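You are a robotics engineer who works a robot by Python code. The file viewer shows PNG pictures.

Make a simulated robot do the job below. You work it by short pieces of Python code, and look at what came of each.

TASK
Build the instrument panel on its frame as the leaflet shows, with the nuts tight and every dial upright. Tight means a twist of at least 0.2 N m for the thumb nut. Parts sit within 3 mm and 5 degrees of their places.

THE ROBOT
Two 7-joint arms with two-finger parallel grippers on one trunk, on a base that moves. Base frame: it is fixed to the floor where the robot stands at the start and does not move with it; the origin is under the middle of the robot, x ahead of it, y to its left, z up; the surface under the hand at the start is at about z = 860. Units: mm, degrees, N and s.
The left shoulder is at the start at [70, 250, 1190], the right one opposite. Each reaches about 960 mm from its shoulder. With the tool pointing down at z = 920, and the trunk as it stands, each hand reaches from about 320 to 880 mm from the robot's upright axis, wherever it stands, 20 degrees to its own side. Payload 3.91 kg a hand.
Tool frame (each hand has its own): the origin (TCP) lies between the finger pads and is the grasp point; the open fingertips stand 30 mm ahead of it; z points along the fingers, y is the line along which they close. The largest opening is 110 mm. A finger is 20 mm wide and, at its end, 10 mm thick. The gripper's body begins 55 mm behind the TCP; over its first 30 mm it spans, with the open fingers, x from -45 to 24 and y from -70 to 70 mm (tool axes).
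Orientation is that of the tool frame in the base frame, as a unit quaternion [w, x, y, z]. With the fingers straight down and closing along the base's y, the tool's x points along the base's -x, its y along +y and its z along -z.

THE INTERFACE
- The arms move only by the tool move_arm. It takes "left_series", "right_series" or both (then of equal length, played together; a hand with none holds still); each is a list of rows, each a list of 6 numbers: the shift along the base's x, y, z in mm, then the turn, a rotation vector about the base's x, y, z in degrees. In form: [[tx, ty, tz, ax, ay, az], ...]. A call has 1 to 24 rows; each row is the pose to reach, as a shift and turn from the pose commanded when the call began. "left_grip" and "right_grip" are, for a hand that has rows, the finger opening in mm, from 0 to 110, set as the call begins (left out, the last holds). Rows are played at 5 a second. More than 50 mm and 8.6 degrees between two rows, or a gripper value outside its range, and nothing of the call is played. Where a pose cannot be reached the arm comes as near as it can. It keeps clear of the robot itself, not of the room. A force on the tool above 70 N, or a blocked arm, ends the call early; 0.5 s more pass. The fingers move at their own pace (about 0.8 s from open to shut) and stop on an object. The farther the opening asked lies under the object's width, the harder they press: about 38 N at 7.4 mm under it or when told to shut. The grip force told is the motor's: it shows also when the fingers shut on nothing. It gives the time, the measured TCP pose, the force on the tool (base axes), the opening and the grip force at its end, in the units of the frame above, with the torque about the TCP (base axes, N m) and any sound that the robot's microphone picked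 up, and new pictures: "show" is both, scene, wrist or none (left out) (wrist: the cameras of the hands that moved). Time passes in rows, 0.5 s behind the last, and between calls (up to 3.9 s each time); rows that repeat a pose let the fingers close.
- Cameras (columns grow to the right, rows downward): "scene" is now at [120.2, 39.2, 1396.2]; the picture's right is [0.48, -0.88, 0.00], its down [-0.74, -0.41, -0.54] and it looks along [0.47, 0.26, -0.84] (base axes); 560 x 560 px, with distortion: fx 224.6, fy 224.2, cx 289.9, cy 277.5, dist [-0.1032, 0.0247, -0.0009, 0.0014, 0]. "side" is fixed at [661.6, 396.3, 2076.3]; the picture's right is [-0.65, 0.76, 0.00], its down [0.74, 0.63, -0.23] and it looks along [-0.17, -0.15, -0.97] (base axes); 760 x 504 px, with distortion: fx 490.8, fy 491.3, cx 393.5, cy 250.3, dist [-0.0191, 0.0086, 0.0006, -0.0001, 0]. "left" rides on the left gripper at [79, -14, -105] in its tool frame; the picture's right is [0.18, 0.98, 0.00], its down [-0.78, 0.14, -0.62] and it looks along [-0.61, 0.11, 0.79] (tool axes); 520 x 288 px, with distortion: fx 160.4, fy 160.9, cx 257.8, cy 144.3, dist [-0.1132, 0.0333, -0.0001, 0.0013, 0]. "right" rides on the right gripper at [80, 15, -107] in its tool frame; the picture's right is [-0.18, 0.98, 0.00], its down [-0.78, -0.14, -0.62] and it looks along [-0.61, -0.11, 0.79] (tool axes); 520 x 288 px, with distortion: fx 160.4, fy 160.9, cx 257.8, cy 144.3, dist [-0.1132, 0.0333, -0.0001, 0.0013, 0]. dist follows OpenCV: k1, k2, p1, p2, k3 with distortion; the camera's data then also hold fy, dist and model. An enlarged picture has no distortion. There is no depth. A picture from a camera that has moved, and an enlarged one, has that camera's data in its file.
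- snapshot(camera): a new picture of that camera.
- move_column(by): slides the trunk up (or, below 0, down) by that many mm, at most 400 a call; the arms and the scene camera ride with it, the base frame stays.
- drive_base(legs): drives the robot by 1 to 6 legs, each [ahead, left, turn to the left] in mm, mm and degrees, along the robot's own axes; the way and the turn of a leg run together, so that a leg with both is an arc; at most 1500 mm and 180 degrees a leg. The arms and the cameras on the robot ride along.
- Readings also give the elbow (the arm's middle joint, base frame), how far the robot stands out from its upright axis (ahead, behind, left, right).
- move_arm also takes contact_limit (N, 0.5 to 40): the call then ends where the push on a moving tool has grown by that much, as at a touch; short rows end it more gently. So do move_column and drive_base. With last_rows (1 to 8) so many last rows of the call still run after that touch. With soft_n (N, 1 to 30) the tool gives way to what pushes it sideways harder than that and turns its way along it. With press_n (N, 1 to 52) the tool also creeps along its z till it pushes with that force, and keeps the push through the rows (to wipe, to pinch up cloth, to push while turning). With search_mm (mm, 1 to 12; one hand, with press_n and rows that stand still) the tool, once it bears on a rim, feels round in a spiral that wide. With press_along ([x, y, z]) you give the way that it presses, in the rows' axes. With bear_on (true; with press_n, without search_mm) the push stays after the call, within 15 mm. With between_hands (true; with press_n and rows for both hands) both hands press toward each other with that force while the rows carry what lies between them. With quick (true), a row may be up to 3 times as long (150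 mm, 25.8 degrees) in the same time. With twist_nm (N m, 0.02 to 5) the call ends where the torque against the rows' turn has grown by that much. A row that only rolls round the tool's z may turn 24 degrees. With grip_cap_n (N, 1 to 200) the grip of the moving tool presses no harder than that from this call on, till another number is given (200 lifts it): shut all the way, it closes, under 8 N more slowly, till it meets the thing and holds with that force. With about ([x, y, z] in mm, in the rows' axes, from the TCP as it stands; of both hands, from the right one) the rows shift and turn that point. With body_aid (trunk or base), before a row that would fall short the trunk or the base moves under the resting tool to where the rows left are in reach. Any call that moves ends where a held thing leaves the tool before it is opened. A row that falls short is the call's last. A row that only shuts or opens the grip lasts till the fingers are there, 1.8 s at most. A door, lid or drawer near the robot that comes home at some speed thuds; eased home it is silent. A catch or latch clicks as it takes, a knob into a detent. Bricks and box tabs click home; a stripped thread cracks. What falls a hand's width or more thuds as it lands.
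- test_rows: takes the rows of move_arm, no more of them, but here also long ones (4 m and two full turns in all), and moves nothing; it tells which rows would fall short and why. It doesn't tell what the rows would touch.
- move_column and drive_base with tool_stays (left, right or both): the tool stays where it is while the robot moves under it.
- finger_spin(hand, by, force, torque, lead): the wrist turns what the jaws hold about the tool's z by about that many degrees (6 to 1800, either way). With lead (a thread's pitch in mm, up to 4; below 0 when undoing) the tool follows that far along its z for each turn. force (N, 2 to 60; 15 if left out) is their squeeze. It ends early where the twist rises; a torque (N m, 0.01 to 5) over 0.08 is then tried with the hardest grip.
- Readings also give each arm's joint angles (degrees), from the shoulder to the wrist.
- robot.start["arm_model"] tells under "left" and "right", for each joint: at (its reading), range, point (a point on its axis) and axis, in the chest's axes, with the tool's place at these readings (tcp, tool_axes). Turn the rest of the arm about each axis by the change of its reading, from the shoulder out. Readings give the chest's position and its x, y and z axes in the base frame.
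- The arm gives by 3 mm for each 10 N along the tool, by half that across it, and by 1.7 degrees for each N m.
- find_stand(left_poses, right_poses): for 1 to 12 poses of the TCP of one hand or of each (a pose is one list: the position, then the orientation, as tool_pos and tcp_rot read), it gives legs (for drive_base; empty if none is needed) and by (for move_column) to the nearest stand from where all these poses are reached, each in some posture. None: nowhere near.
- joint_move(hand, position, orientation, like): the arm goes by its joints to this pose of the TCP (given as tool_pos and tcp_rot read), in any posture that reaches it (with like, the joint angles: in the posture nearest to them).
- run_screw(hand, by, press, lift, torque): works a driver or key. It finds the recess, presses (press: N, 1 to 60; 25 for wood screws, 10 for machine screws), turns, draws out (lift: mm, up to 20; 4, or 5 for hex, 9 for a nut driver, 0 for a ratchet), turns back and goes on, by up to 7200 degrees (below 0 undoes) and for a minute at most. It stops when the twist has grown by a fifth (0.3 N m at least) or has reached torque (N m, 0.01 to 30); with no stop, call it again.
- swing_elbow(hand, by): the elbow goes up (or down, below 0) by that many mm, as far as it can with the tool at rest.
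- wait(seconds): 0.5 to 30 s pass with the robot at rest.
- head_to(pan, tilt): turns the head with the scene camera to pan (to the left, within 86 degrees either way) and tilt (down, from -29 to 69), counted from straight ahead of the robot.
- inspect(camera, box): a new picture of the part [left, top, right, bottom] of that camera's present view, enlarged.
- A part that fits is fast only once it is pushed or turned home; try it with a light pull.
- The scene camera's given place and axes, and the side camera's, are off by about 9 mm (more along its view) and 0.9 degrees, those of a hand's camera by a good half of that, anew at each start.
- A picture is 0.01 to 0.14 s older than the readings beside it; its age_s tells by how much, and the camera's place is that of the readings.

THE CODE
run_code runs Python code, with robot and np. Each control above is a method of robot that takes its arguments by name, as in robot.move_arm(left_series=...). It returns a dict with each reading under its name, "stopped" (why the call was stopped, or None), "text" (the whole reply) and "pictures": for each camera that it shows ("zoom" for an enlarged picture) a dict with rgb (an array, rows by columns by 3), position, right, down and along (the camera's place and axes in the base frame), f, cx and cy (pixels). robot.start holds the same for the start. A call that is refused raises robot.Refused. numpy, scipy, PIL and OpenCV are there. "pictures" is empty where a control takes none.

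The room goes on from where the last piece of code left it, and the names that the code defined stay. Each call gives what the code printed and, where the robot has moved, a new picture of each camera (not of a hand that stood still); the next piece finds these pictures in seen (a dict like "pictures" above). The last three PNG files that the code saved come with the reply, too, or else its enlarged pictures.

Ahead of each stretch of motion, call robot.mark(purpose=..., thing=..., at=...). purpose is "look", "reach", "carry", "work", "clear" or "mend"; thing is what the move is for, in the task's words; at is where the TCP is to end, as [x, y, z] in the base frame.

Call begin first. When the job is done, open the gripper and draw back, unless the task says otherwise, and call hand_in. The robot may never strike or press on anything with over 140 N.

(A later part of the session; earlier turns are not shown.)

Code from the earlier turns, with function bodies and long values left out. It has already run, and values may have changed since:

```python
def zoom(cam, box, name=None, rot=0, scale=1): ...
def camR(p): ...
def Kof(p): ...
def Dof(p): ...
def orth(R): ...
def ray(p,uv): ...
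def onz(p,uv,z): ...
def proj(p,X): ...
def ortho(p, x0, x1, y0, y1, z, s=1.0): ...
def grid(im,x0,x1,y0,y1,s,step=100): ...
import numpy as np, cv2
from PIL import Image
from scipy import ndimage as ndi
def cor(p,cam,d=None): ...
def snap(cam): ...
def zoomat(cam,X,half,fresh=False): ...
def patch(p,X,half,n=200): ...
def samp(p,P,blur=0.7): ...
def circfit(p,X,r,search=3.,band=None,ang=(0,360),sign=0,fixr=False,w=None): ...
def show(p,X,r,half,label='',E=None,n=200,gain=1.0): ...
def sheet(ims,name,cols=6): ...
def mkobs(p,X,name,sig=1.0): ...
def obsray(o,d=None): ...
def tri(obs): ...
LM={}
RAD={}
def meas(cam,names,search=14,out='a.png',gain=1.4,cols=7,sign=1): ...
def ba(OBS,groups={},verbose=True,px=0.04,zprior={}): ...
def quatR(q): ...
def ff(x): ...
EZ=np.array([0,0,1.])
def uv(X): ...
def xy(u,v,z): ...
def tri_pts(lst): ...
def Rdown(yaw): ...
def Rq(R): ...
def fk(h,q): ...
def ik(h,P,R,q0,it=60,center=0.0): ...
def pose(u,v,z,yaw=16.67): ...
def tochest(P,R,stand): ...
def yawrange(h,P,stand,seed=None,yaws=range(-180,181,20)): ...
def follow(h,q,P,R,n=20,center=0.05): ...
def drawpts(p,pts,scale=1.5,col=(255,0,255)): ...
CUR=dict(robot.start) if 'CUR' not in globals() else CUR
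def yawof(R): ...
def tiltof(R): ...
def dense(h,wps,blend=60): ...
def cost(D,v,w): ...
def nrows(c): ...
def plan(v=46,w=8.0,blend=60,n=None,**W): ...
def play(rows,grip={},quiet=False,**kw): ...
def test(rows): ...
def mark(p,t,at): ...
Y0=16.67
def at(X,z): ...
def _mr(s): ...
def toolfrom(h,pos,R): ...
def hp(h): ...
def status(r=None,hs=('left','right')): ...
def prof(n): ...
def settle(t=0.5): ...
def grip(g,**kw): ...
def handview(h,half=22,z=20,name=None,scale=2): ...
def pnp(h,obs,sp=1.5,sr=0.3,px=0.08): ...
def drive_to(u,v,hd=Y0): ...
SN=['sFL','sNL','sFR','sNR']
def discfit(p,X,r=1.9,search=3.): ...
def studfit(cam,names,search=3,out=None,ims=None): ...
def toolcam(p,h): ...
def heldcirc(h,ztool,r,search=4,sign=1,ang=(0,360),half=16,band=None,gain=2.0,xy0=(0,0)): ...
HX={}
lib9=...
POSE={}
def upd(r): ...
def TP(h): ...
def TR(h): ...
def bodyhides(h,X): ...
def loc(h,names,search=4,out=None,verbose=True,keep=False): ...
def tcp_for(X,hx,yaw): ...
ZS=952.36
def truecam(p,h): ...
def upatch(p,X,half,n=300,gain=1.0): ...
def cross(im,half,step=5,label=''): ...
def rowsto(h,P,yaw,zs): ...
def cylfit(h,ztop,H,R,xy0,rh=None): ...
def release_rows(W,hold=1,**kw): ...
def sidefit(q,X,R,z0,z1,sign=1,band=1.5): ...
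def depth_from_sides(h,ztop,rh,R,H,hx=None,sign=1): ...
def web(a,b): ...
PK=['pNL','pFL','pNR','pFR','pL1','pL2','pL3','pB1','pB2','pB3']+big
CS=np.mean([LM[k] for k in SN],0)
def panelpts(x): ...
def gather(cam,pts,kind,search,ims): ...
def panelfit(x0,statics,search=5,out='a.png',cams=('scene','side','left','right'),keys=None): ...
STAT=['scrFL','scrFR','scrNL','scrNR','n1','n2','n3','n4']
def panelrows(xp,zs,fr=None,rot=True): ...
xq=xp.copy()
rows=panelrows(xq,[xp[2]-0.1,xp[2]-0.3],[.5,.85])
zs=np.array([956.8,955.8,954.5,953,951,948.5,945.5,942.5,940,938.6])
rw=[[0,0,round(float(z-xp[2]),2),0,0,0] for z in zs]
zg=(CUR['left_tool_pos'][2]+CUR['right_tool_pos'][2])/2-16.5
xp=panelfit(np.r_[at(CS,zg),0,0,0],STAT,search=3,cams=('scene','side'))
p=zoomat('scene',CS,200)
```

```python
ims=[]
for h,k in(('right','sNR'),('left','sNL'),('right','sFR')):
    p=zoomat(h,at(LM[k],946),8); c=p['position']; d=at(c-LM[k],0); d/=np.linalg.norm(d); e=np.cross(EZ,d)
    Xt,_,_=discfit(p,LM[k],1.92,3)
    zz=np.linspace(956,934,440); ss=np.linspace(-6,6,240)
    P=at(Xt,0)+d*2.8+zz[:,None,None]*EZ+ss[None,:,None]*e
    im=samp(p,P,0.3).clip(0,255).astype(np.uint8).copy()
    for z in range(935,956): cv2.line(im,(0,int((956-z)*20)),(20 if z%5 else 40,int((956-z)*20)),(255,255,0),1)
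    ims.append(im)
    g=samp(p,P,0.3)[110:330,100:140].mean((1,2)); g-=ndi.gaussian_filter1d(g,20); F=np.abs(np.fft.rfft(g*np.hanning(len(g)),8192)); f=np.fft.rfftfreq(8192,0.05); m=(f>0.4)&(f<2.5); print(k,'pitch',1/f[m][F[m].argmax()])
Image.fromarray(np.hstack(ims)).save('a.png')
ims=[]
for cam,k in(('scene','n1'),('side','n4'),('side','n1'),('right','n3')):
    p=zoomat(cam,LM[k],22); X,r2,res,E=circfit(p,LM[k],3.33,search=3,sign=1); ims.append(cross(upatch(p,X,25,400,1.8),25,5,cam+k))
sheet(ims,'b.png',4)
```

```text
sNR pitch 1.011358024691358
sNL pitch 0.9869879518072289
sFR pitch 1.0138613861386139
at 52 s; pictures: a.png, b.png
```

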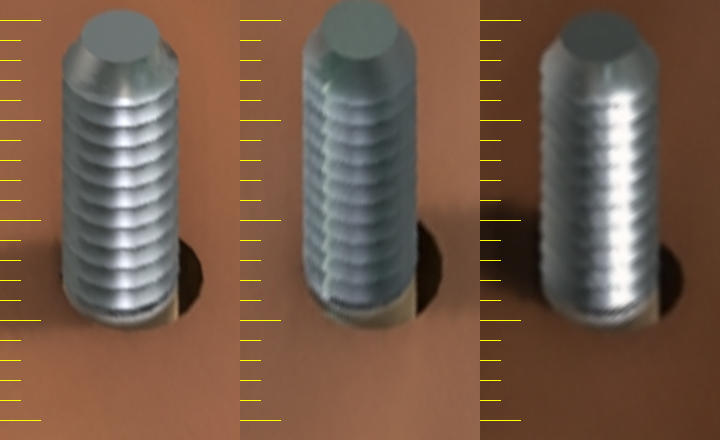

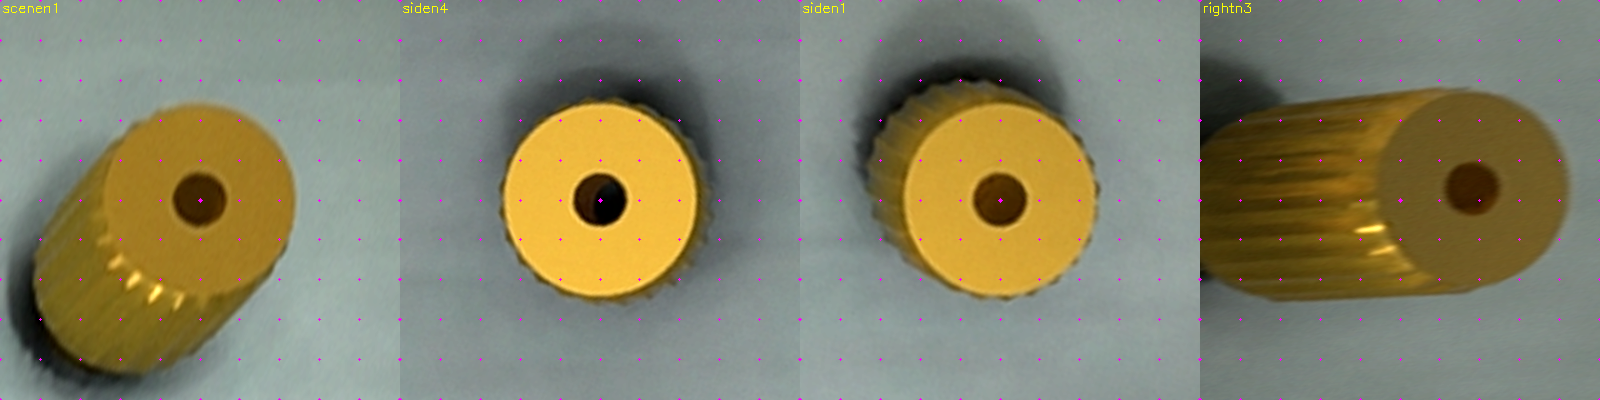

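```python
mark('clear','panel',at(TP('right'),1020))
r=grip({'left':45,'right':45})
PL,PR=TP('left'),TP('right'); yl,yr=yawof(TR('left')),yawof(TR('right'))
rows=plan(left=[(at(PL,1035),yl),(xy(500,430,1040),Y0)],right=[(at(PR,1035),yr),(at(LM['n1'],1010),Y0),(at(LM['n1'],925),Y0)],blend=[32,45])
print(len(rows['left'])); test(rows)
mark('reach','thumb nut',at(LM['n1'],893))
r=play(rows); r=settle()
STAT=['scrFL','scrFR','scrNL','scrNR','n1','n2','n3','n4']
loc('right',STAT+SN,search=5,out='b.png'); print(uv(TP('right')-LM['n1']).round(2))
xp=panelfit(np.r_[at(CS,939),0,0,0],STAT,search=3,cams=('scene','side'),keys=PK[4:])
```

```text
left joints allow a turn about the tool's z of: [270.0, -70.0] | right joints allow a turn about the tool's z of: [250.0, -90.0]
left uvz [341.22 192.57 955.52] yaw 34.28 tilt [0.02 0.1 ] F [0.0, 0.6, -0.5] T [-0.01, 0.04, 0.0] w 45.3 gf 0.2 q [80, 35, -86, 118, 82, -92, 100] elb z 1136.4
right uvz [340.06 -10.08 956.54] yaw -1.43 tilt [0.1  0.24] F [0.1, 0.0, 0.1] T [-0.06, 0.01, 0.03] w 45.2 gf 0.0 q [102, 33, -111, 118, -88, 72, -78] elb z 1257.8
13
every row is in reach
left joints allow a turn about the tool's z of: [210.0, -130.0] | right joints allow a turn about the tool's z of: [320.0, -20.0]
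left uvz [ 497.77  430.44 1038.85] yaw 16.58 tilt [-0.01  0.04] F [0.0, 1.3, 0.7] T [0.01, 0.01, -0.01] w 45.3 gf 0.0 q [84, 52, -78, 91, 86, -98, 39] elb z 1181.0
right uvz [ 469.44 -297.88  923.03] yaw 16.47 tilt [-0.33 -0.13] F [0.2, -0.4, -0.3] T [-0.04, 0.0, 0.02] w 45.2 gf 0.1 q [96, 57, -112, 94, -88, 73, -144] elb z 1220.4
right true uvz [ 470.04 -297.23  922.96] yaw 16.51 tilt [-0.25 -0.16] corr [ 0.33  0.27 -0.43  0.06 -0.02  0.04] maxres 0.00 ['n1', 'n2']
[ 0.24 -0.82 48.6 ]
panel [282.78  90.74 940.13] rot(u,v,z) [-0.008  0.038 -0.151] sd [0.05 0.05 0.12 0.05 0.08 0.02] n {'scene': (11, 3), 'side': (9, 4)} med 0.034
  hole NL - stud top [  0.69  -0.17 -12.24]
  hole FL - stud top [  0.65  -0.44 -12.29]
  hole NR - stud top [ -0.44  -0.17 -12.18]
  hole FR - stud top [ -0.47  -0.44 -12.24]
at 58 s; pictures: scene, right, left, side, b.png, a.png
```

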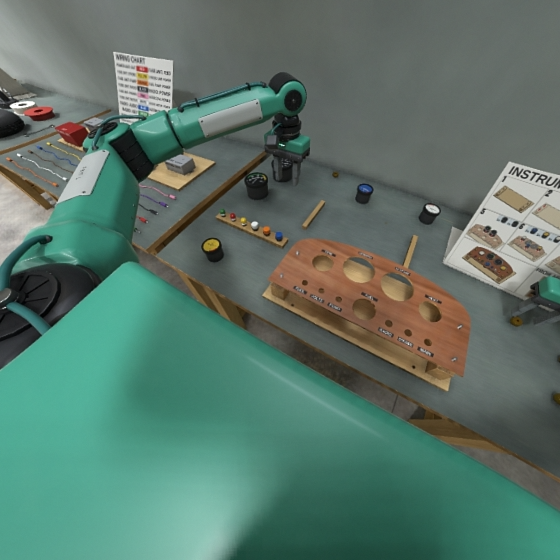

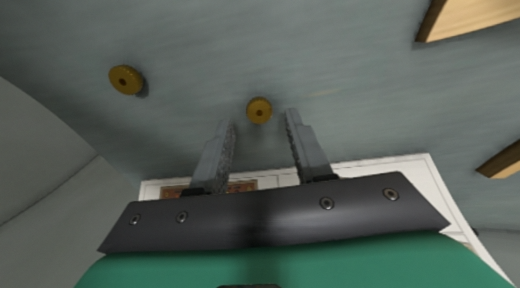

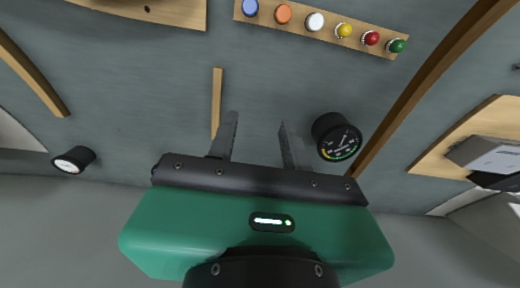

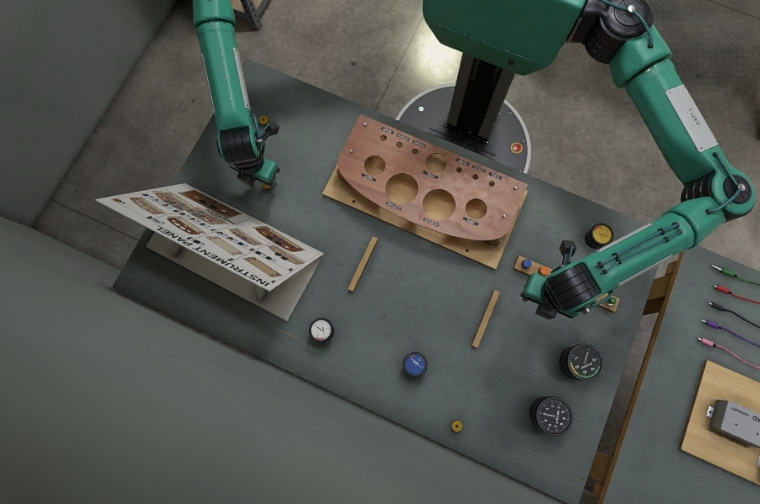

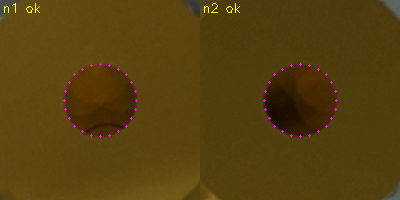

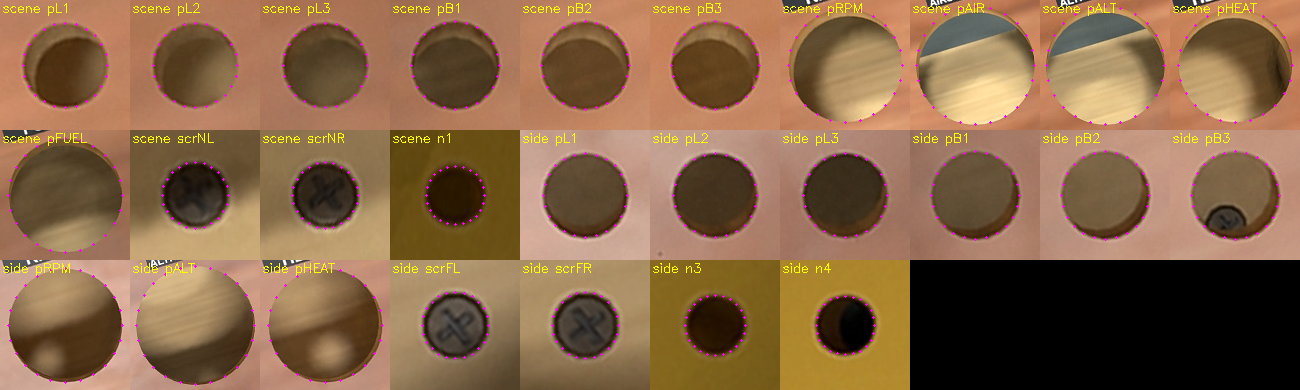

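```python
def setpanel(xp):
    for k,X in panelpts(xp).items(): LM['q'+k[1:]]=X; RAD['q'+k[1:]]=RAD[k]
setpanel(xp); ZQ=xp[2]
QK=['q'+k[1:] for k in PK[4:]]
lib9=lib9.replace("X,r2,res,E=circfit(p,LM[k],RAD[k],search=search,sign=1); good=res<0.075 and abs(r2-RAD[k])<0.22 and len(E)>62",
 "X,r2,res,E=circfit(p,LM[k],RAD[k],search=search,**(dict(w=[1,-1,0]) if k[0]=='q' else dict(sign=1))); good=res<0.1 and abs(r2-RAD[k])<0.3 and len(E)>62")
_P=dict(POSE); exec(lib9); POSE.update(_P); open('lib9.py','w').write(lib9)
def picknut(h,k,yaw=Y0):
    X=LM[k]
    r=play(plan(v=14,blend=4,**{h:[(at(X,908),yaw),(at(X,893),yaw)]}))
    loc(h,STAT,search=4); z1=TP(h)[2]
    Xn,X0,ql,im=depth_from_sides(h,z1-X[2],3.33,12.75,15,sign=0); print('before grip',X0.round(2),Xn.round(2),np.round(ql,1))
    return im
im=picknut('right','n1')
r=grip({'right':20})
loc('right',['n2','n3']+QK); zt=TP('right')[2]-LM['n1'][2]; print(zt,CUR['right_tool_pos'][2]-LM['n1'][2])
X,r2,res,im2,q=heldcirc('right',zt,3.33,half=18); print(X.round(2),r2); sheet([im,im2],'a.png')
```

```text
right joints allow a turn about the tool's z of: [310.0, -20.0]
right uvz [ 469.37 -295.51  893.12] yaw 17.05 tilt [0.06 0.27] F [0.2, 0.8, -0.3] T [-0.01, -0.02, 0.01] w 45.2 gf 0.0 q [93, 56, -112, 93, -89, 70, -145] elb z 1209.3
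right true uvz [ 469.45 -295.44  894.14] yaw 16.95 tilt [0.07 0.23] corr [-0.04  0.19  0.94  0.02 -0.05 -0.09] maxres 0.00 ['n1', 'n2']
before grip [-0.42 -1.04 19.77] [-1.76 -1.27 21.83] [11.6 10.1]
right joints allow a turn about the tool's z of: [310.0, -20.0]
right uvz [ 469.8  -295.37  894.13] yaw 17.03 tilt [ 0.48 -0.03] F [-0.2, 0.0, 0.6] T [-0.03, -0.01, -0.01] w 24.5 gf 22.6 q [93, 57, -112, 93, -89, 70, -145] elb z 1212.0
right too few marks ['n2']
19.762505739509606 19.636182337603827
[-0.72 -0.09 19.76] 3.408225469409052
at 60 s; pictures: scene, right, side, a.png
```

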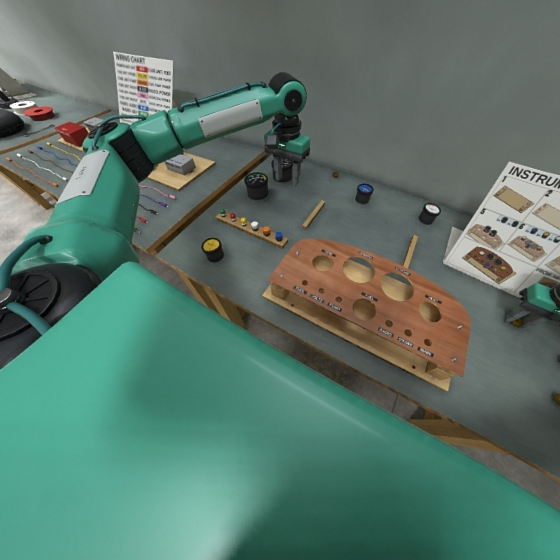

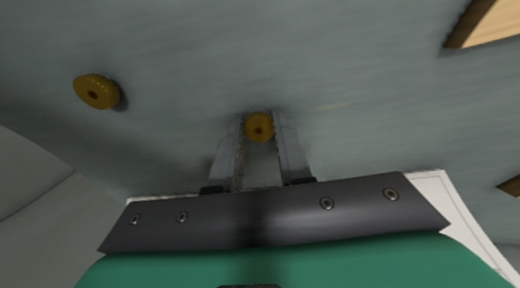

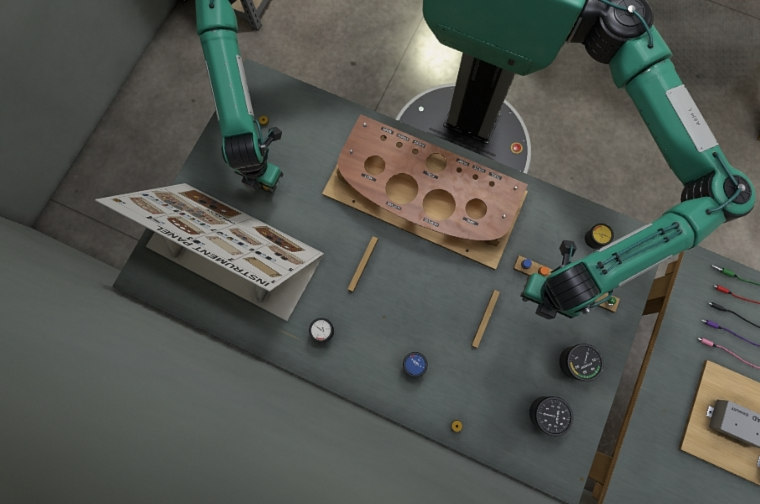

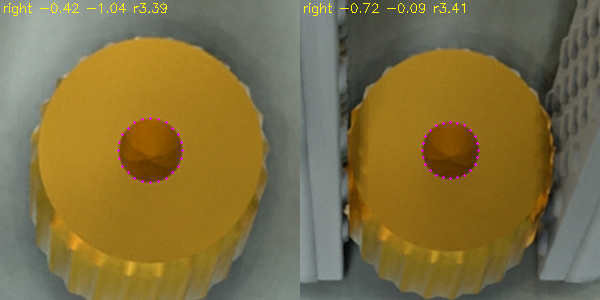

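```python
HX['right']=X; NB=np.array([0,0,15.])
def carrynut(h,k,yaw=Y0,via=None):
    mark('carry','thumb nut',at(LM[k],975))
    T=tcp_for(at(LM[k],ZS+4),HX[h]+NB,yaw)
    wp=[(at(TP(h),1025),yaw)]+(via or [])+[(T+[0,0,32],yaw),(T,yaw)]
    rows=plan(blend=[55]+[50]*len(via or [])+[22],**{h:wp})
    r=play(rows); r=settle()
    return nutoff(h,k)
def nutoff(h,k,out=None):
    loc(h,STAT+QK+[s for s in SN if s!=k],search=5,out=out)
    X,r2,res,im,q=heldcirc(h,HX[h][2],3.35,half=18); 
    e=uv(TP(h)+TR(h)@(X+NB)-LM[k]); print('held',X.round(2),round(r2,2),' nut bottom - stud top',e.round(2),' axis',uv(TP(h)+TR(h)@[0,0,27]-LM[k])[:2].round(2)); return e
STAT.remove('n1')
e=carrynut('right','sFR'); handview('right',30,35,'a.png')
```

```text
right joints allow a turn about the tool's z of: [280.0, -60.0]
right uvz [ 319.12 -114.21  990.34] yaw 16.36 tilt [-0.18  0.09] F [0.6, 0.1, 0.0] T [0.02, -0.02, -0.03] w 24.5 gf 22.5 q [102, 51, -108, 126, -89, 78, -106] elb z 1255.3
right true uvz [ 320.42 -114.06  991.28] yaw 16.42 tilt [-0.06  0.09] corr [1.01 0.2  0.72 0.12 0.01 0.03] maxres 0.06 ['scrFL', 'n2', 'n3', 'qB3', 'qHEAT', 'sNR']
held [-0.79 -0.07 19.76] 3.38  nut bottom - stud top [-1.5  -0.19  4.15]  axis [-2.28 -0.11]
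at 63 s; pictures: scene, right, side, a.png
```

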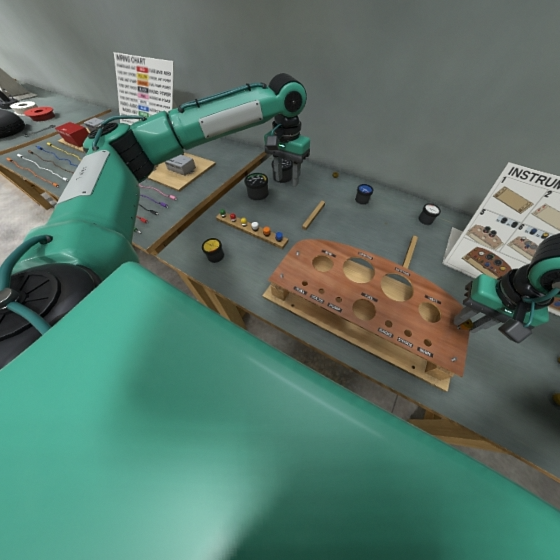

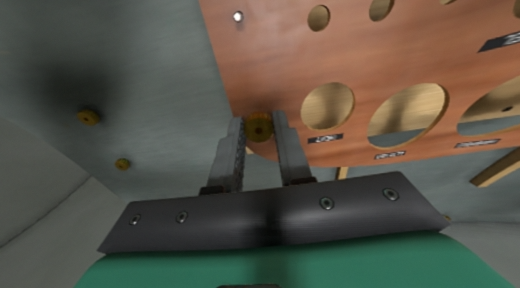

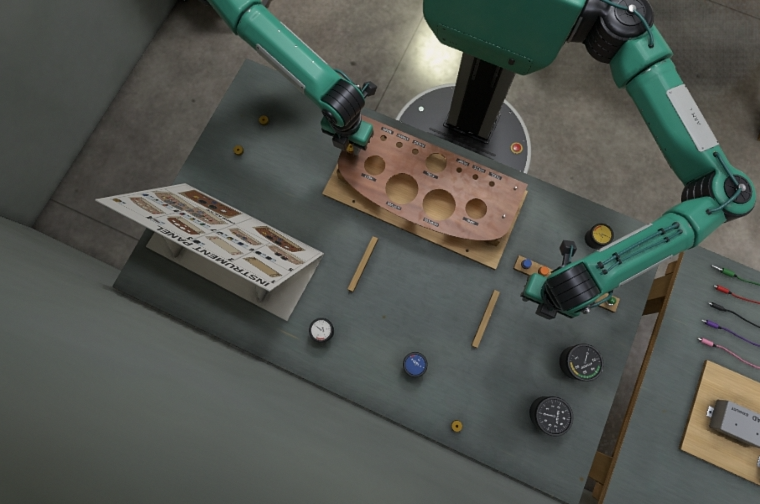

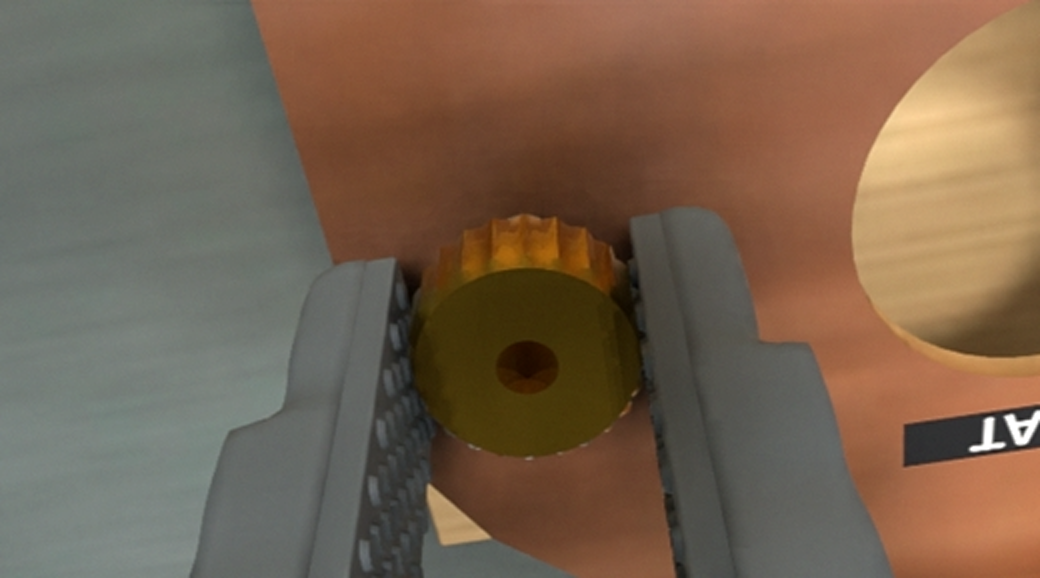

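```python
def setnut(h,k,e,limit=6):
    T=TP(h)-xy(e[0],e[1],e[2])
    zs=T[2]+np.array([e[2]-1,1.5,0,-1.2,-2.4,-3.6,-4.8,-6,-7])
    zs=np.minimum(zs,TP(h)[2])
    r=play({h:rowsto(h,T,None,zs)},contact_limit=limit)
    return nutoff(h,k)
e=setnut('right','sFR',e); handview('right',30,35,'a.png')
p=zoomat('scene',LM['sFR'],20); Image.fromarray(drawpts(p,[LM['sFR']],1.8)).save('b.png')
```

```text
right joints allow a turn about the tool's z of: [270.0, -60.0]
right uvz [ 322.16 -114.88  979.83] yaw 16.34 tilt [-0.15  0.25] F [-1.8, -1.7, 1.1] T [-0.02, 0.05, 0.0] w 24.5 gf 22.4 q [101, 50, -110, 126, -91, 77, -106] elb z 1253.5
right true uvz [ 322.3  -113.92  979.38] yaw 16.43 tilt [-0.1   0.18] corr [-0.26  0.74 -0.55  0.05 -0.07  0.09] maxres 0.01 ['n2', 'n3', 'qHEAT', 'sNR']
held [ 2.59  0.53 19.76] 3.24  nut bottom - stud top [-3.06  0.54 -7.74]  axis [-0.44  0.01]
at 65 s; pictures: scene, right, side, a.png, b.png
```

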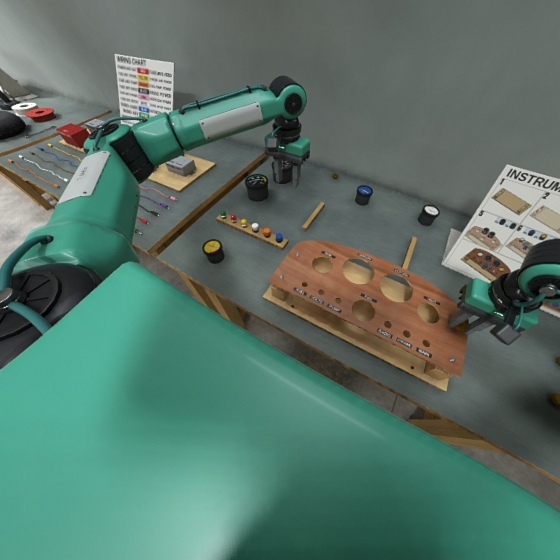

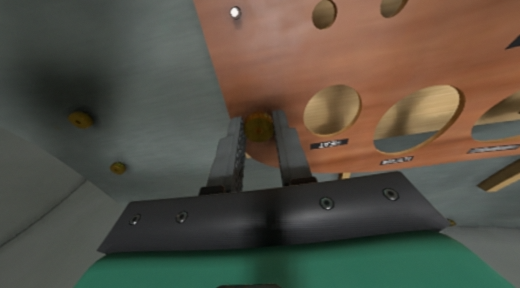

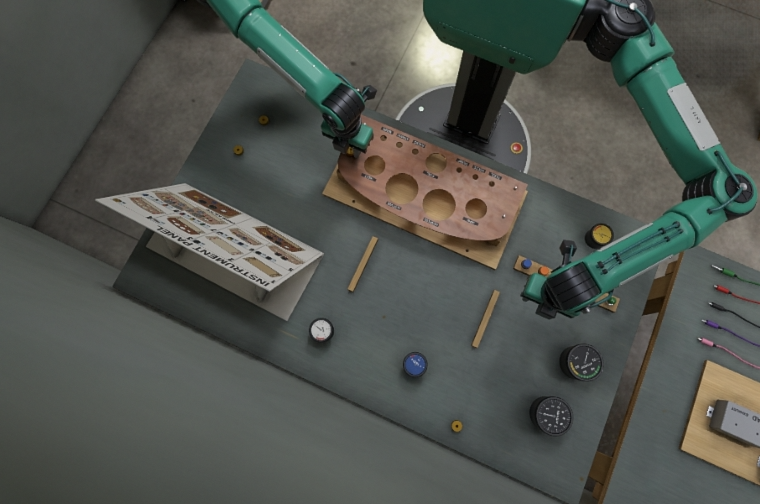

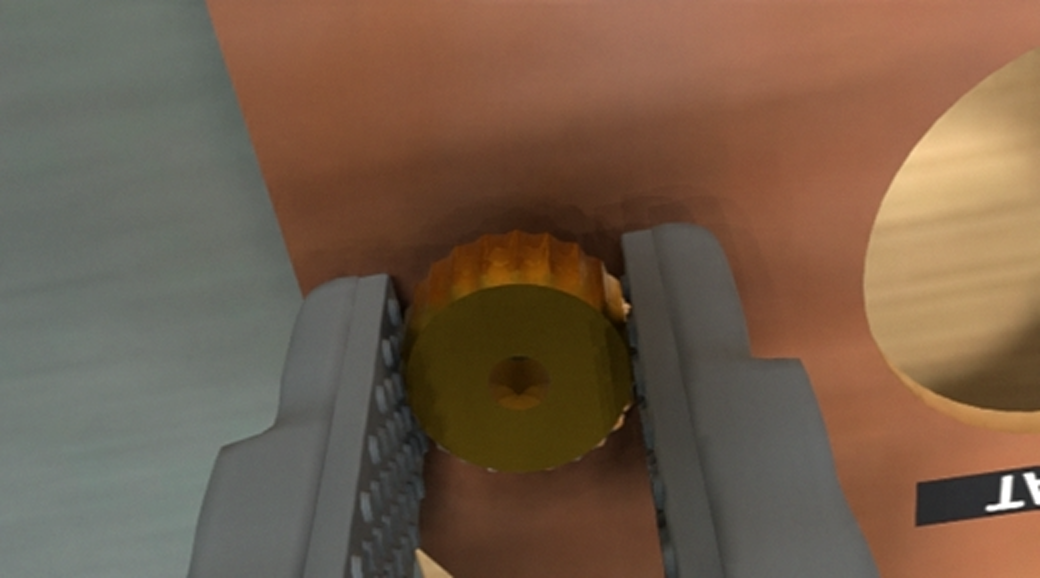

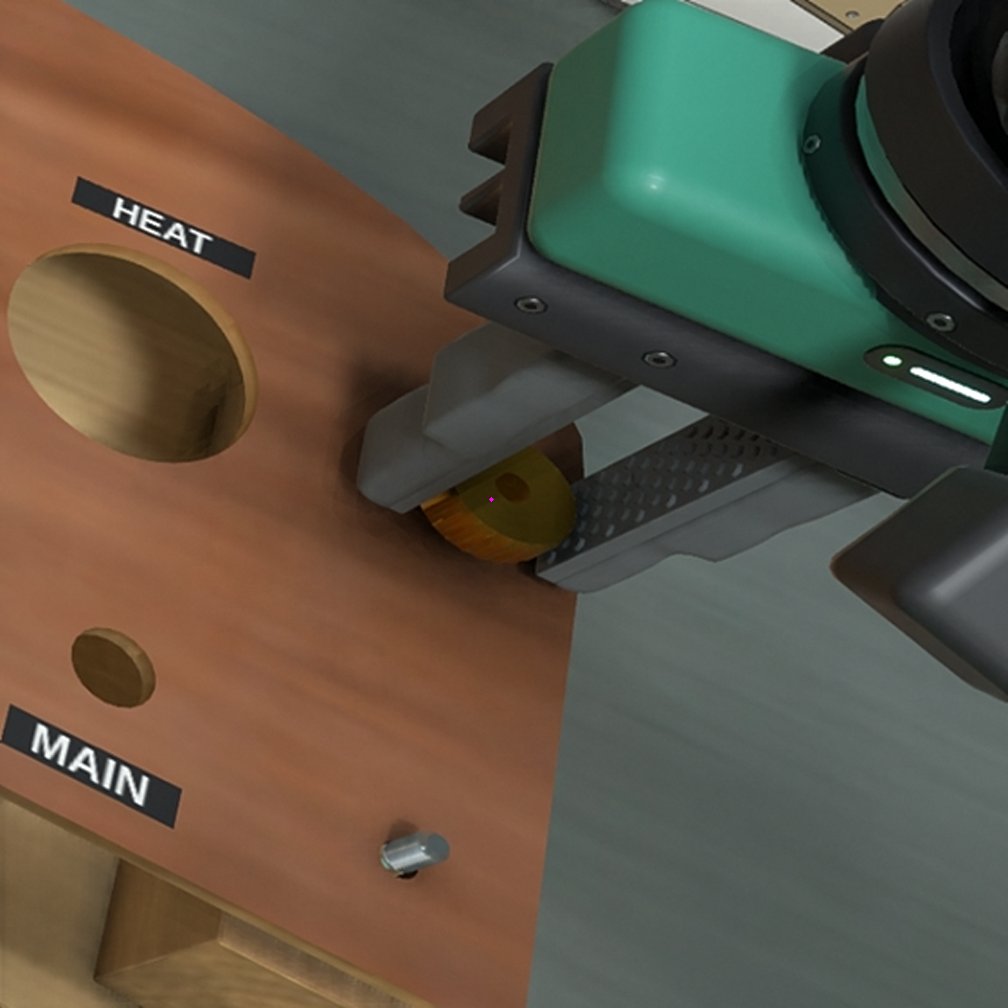

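```python
def nutz(h,k):
    loc(h,STAT+QK+[s for s in SN if s!=k],search=5)
    e=uv(TP(h)+TR(h)@(HX[h]+NB)-at(LM[k],ZQ)); print('nut bottom - panel',e.round(2)); return e
r=play({'right':[[0,0,z,0,0,0] for z in(-1,-2,-3,-4,-4.6)]},contact_limit=5)
e=nutz('right','sFR'); handview('right',30,25,'a.png')
```

```text
STOPPED: stopped in row 3 (right hand): the force on the tool changed by as much as was asked; the commanded pose now lies on the row's line, as far along as the tool got
right joints allow a turn about the tool's z of: [270.0, -60.0] | stopped in row 3 (right hand): the force on the tool changed by as much as was asked; the commanded pose now lies on the row's line, as far along as the tool got
right uvz [ 322.08 -114.94  979.77] yaw 16.34 tilt [-0.09  0.23] F [-0.9, -1.0, -1.5] T [-0.05, 0.07, 0.01] w 24.5 gf 22.1 q [101, 50, -110, 126, -91, 77, -106] elb z 1253.5
right true uvz [ 322.29 -113.95  979.38] yaw 16.42 tilt [-0.07  0.17] corr [-0.18  0.85 -0.48  0.02 -0.06  0.09] maxres 0.06 ['n2', 'n3', 'qALT', 'qHEAT', 'sNR']
nut bottom - panel [ 0.25 -0.09  4.48]
at 67 s; pictures: scene, side, a.png
```

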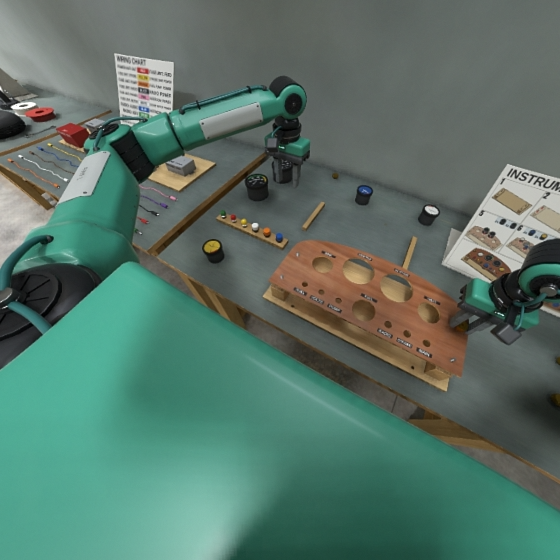

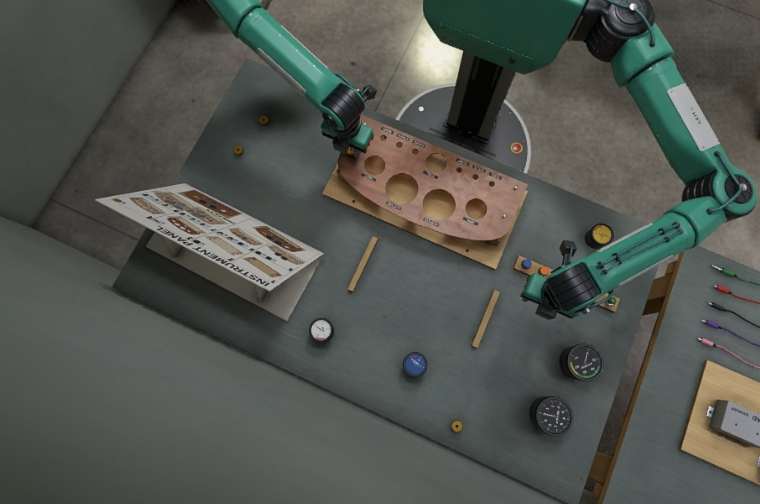

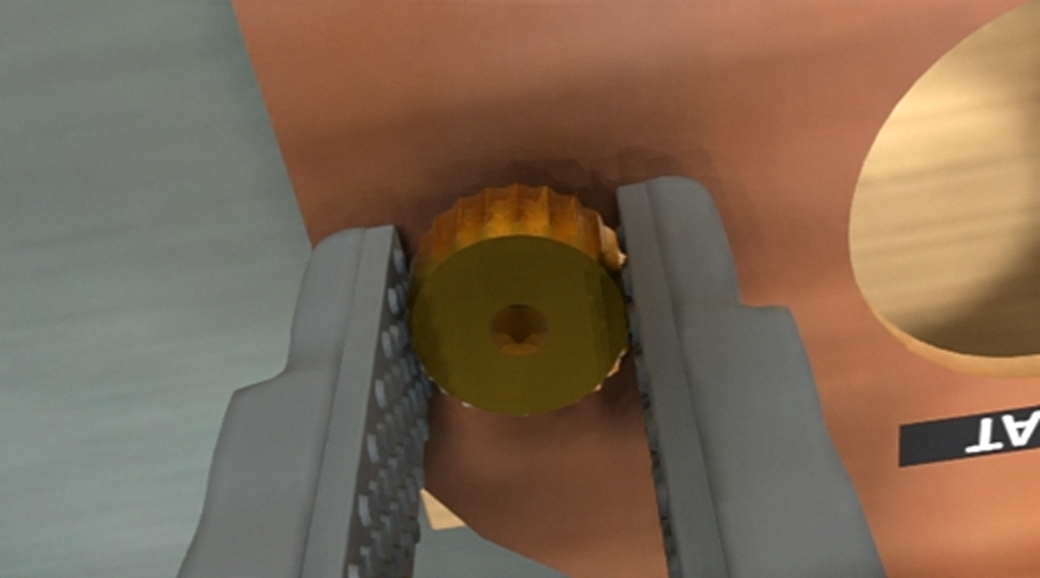

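```python
mark('work','thumb nut',at(LM['sFR'],975))
r=upd(robot.finger_spin(hand='right',by=1800,force=15,torque=0.3,lead=1.0)); print(r['text']); status(None,['right'])
e=nutz('right','sFR'); handview('right',30,25,'a.png')
p=zoomat('scene',LM['sFR'],20); Image.fromarray(drawpts(p,[LM['sFR']],1.8)).save('b.png')
```

```text
clock: 133.8
left_tool_pos: [352.0, 554.9, 1037.3]
left_tcp_rot: [-0.001, -0.144, 0.99, 0.001]
left_force: [0.0, -0.8, 0.0]
left_mean force: [-0.07, -0.45, 0.07]
left_ft_torque: [-0.02, 0.0, 0.02]
left_width: 45.3
left_gripper_force: 0.1
left_joint angles: [83.7, 52.1, -78.1, 91.5, 86.2, -97.0, 38.7]
left_elbow: [-0.7, 669.7, 1187.4]
right_tool_pos: [339.7, -16.5, 975.2]
right_tcp_rot: [0.0, 0.891, -0.455, -0.003]
right_force: [-0.8, 0.7, -0.2]
right_mean force: [0.08, -0.23, 0.0]
right_ft_torque: [-0.04, 0.01, 0.05]
right_width: 38.7
right_gripper_force: 0.0
right_joint angles: [53.3, 45.8, -54.0, 125.7, -106.2, 109.8, 139.8]
right_elbow: [292.8, -364.9, 1044.1]
trunk travel left (down, up): [-645.0, 295.0]
robot x, y, heading: [-156.8, 46.9, 17.0]
stands out: [688.0, 290.0, 632.0, 608.0]
chest position: [-152.0, 50.8, 1210.6]
chest axes: [[0.9578, 0.2874, -0.0038], [-0.2874, 0.9578, -0.0003], [0.0035, 0.0014, 1.0]]
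head pan, tilt: [28.7, 57.4]
fingers rolled: 1330.0
strokes: 8
right uvz [ 319.34 -115.09  976.09] yaw 125.96 tilt [0.12 0.54] F [-0.8, 0.7, -0.2] T [-0.04, 0.01, 0.05] w 38.7 gf 0.0 q [53, 46, -54, 126, -106, 110, 140] elb z 1044.1
right true uvz [ 322.52 -115.06  976.16] yaw 125.93 tilt [0.22 0.53] corr [ 2.97  0.73 -0.06  0.1  -0.01 -0.04] maxres 0.08 ['scrFR', 'qHEAT', 'sNR']
nut bottom - panel [-0.56 -0.18  1.27]
at 134 s; pictures: scene, right, side, a.png, b.png
```

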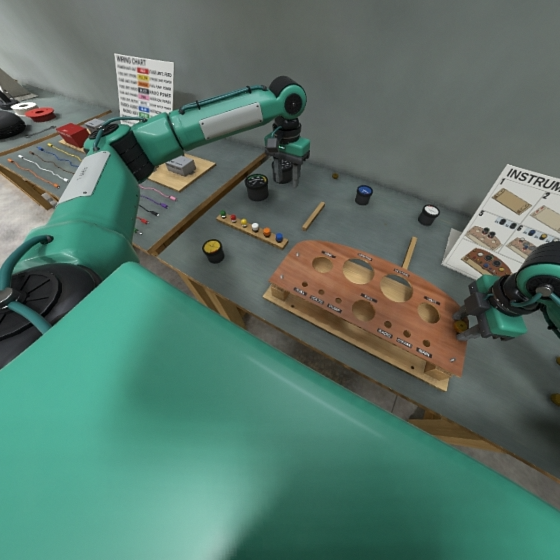

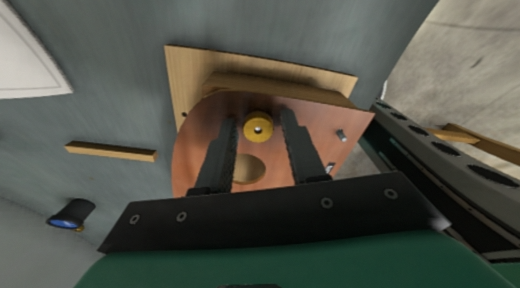

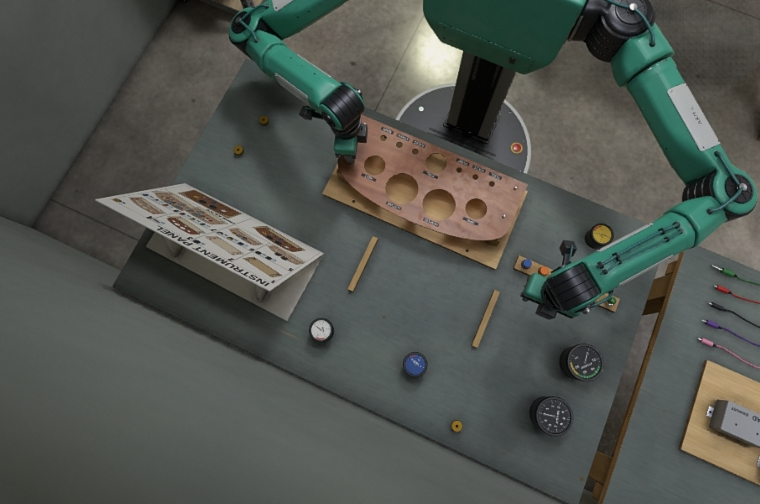

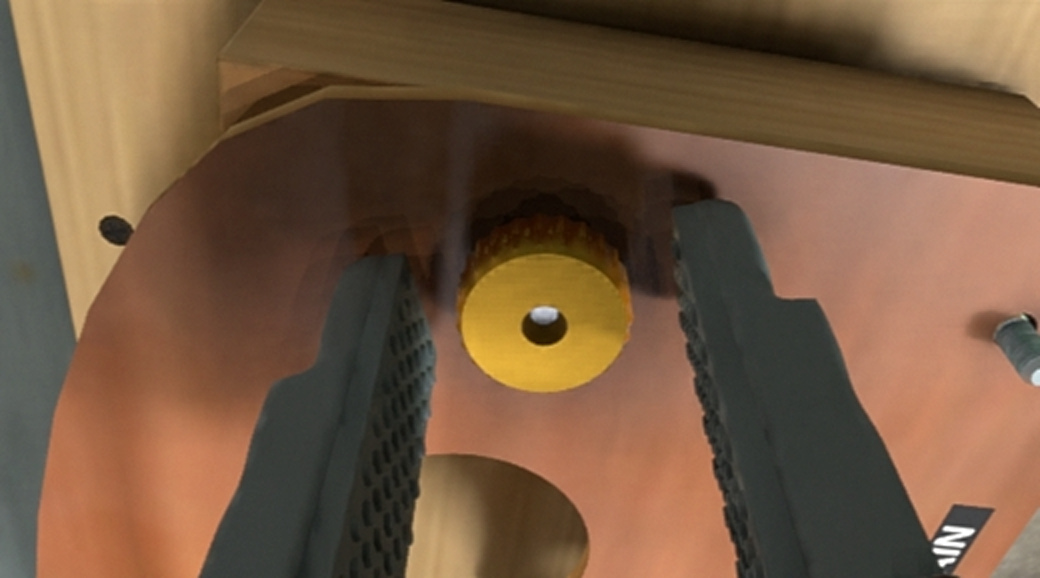

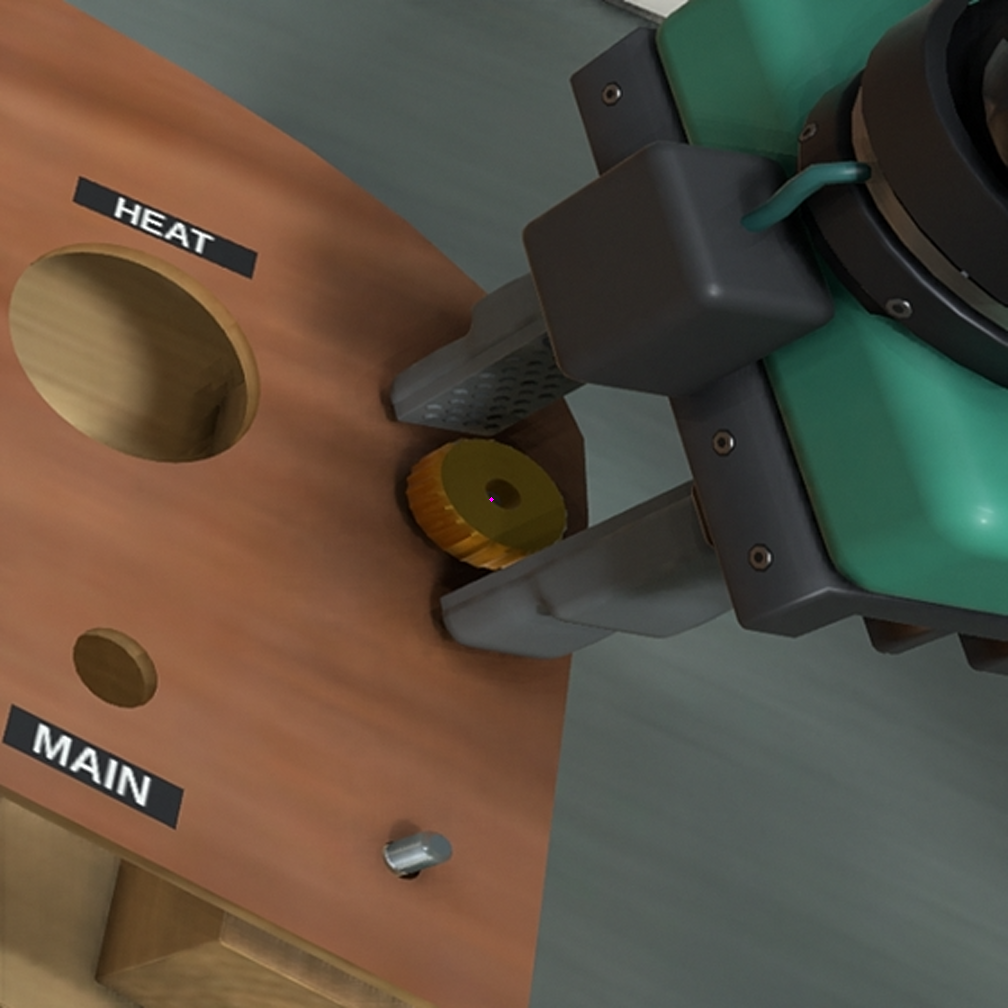

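```python
print({k:v for k,v in r.items() if k in('stopped',) or not k.startswith(('left','right','text','pictures'))})
def nuttop(h,k,z0=955.5,out=None):
    """height of the nut's top face on stud k, from the outline of the face as the hand camera sees it"""
    p=truecam(zoomat(h,at(LM[k],z0),18),h); c=p['position']; d=LM[k]-c; a0=np.degrees(np.arctan2(d[1],d[0]))
    X,r2,res,E=circfit(p,at(LM[k],z0),3.35,search=3,sign=0)
    pos,v=c,(X-c)/np.linalg.norm(X-c); t=((LM[k]-c)[:2]@v[:2])/(v[:2]@v[:2]); Y=c+t*v
    print('nut top z %.2f (above panel %.2f) side miss %.2f r %.2f'%(Y[2],Y[2]-ZQ,np.linalg.norm((Y-LM[k])[:2]),r2))
    if out: sheet([show(p,X,r2,16,k,n=300)],out)
    return Y[2]
nuttop('right','sFR',out='a.png')
```

```text
{'stopped': None, 'clock': 133.8, 'trunk travel left (down, up)': [-645.0, 295.0], 'robot x, y, heading': [-156.8, 46.9, 17.0], 'stands out': [688.0, 290.0, 632.0, 608.0], 'chest position': [-152.0, 50.8, 1210.6], 'chest axes': [[0.9578, 0.2874, -0.0038], [-0.2874, 0.9578, -0.0003], [0.0035, 0.0014, 1.0]], 'head pan, tilt': [28.7, 57.4], 'fingers rolled': 1330.0, 'strokes': 8}
nut top z 955.99 (above panel 15.86) side miss 0.05 r 3.38
at 134 s; pictures: a.png
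```

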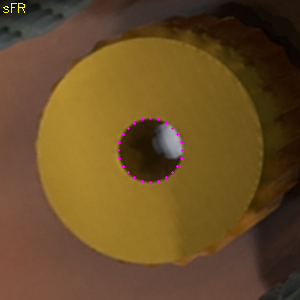

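```python
def spin(h,by=900,torque=0.3):
    t0=CUR['clock']; r=upd(robot.finger_spin(hand=h,by=by,force=15,torque=torque,lead=1.0)); status(r,[h]); print('took',round(CUR['clock']-t0,1),'trunk z',CUR['chest position'][2]); return r
r=spin('right',900)
e=nutz('right','sFR'); nuttop('right','sFR',out='a.png')
```

```text
STOPPED: the twist at the wrist rose to the torque asked for
fingers rolled: 212.0 | strokes: 4 | stopped: the twist at the wrist rose to the torque asked for
right uvz [ 321.61 -114.35  976.81] yaw -92.63 tilt [-0.18  0.19] F [-0.3, 0.1, 0.8] T [0.02, -0.01, 0.0] w 39.4 gf 0.1 q [61, 49, -63, 126, -103, 104, 0] elb z 1083.1
took 31.4 trunk z 1210.6
right true uvz [ 322.8  -113.63  975.89] yaw -92.84 tilt [-0.04  0.03] corr [ 0.95  0.71 -0.68  0.13 -0.16 -0.22] maxres 0.03 ['qB2', 'qB3', 'sNR']
nut bottom - panel [-0.19 -0.35  1.  ]
nut top z 956.58 (above panel 16.45) side miss 0.16 r 3.40
at 165 s; pictures: scene, right, side, a.png
```

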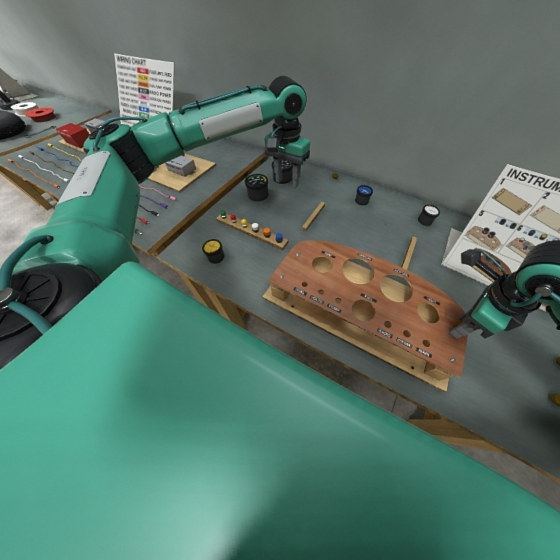

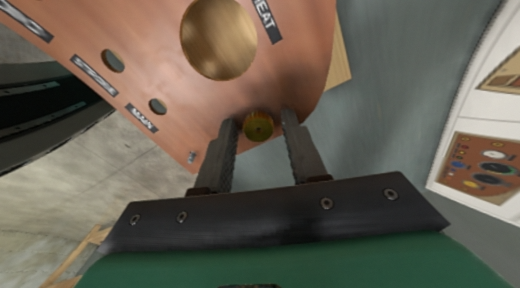

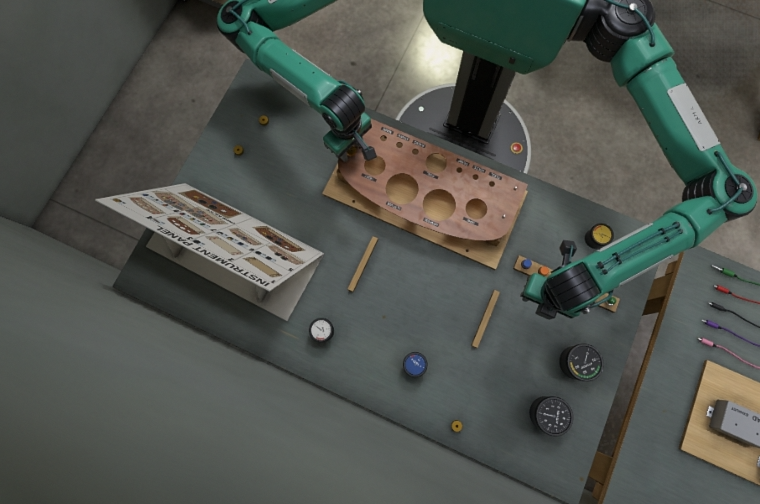

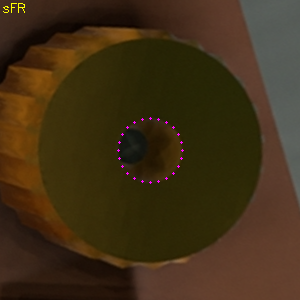

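```python
xp=panelfit(xp,STAT,search=2,cams=('scene','side'),keys=PK[4:],out='b.png'); setpanel(xp)
loc('right',STAT+QK+['sNR'],search=5); nuttop('right','sFR')
p=truecam(zoomat('right',at(LM['sFR'],948),22),'right')
pts=[at(LM['sFR'],z)+rr*np.array([np.cos(t),np.sin(t),0]) for z,rr in((ZQ,13),(ZQ+15,12)) for t in np.radians(np.arange(0,360,12))]
Image.fromarray(np.clip(drawpts(p,pts,2.4)*1.5,0,255).astype(np.uint8)).save('a.png')
```

```text
panel [282.88  91.11 940.09] rot(u,v,z) [ 0.043  0.231 -0.123] sd [0.06 0.05 0.12 0.05 0.1  0.02] n {'scene': (11, 2), 'side': (7, 5)} med 0.024
  hole NL - stud top [  0.7    0.18 -11.96]
  hole FL - stud top [  0.65  -0.06 -12.28]
  hole NR - stud top [ -0.24   0.17 -12.27]
  hole FR - stud top [ -0.27  -0.06 -12.59]
right true uvz [ 323.36 -113.04  976.36] yaw -92.72 tilt [-0.24 -0.01] corr [ 1.07  1.85 -0.48 -0.07 -0.19 -0.09] maxres 0.05 ['qB2', 'qB3', 'sNR']
nut top z 955.97 (above panel 15.84) side miss 0.07 r 3.42
at 165 s; pictures: b.png, a.png
```

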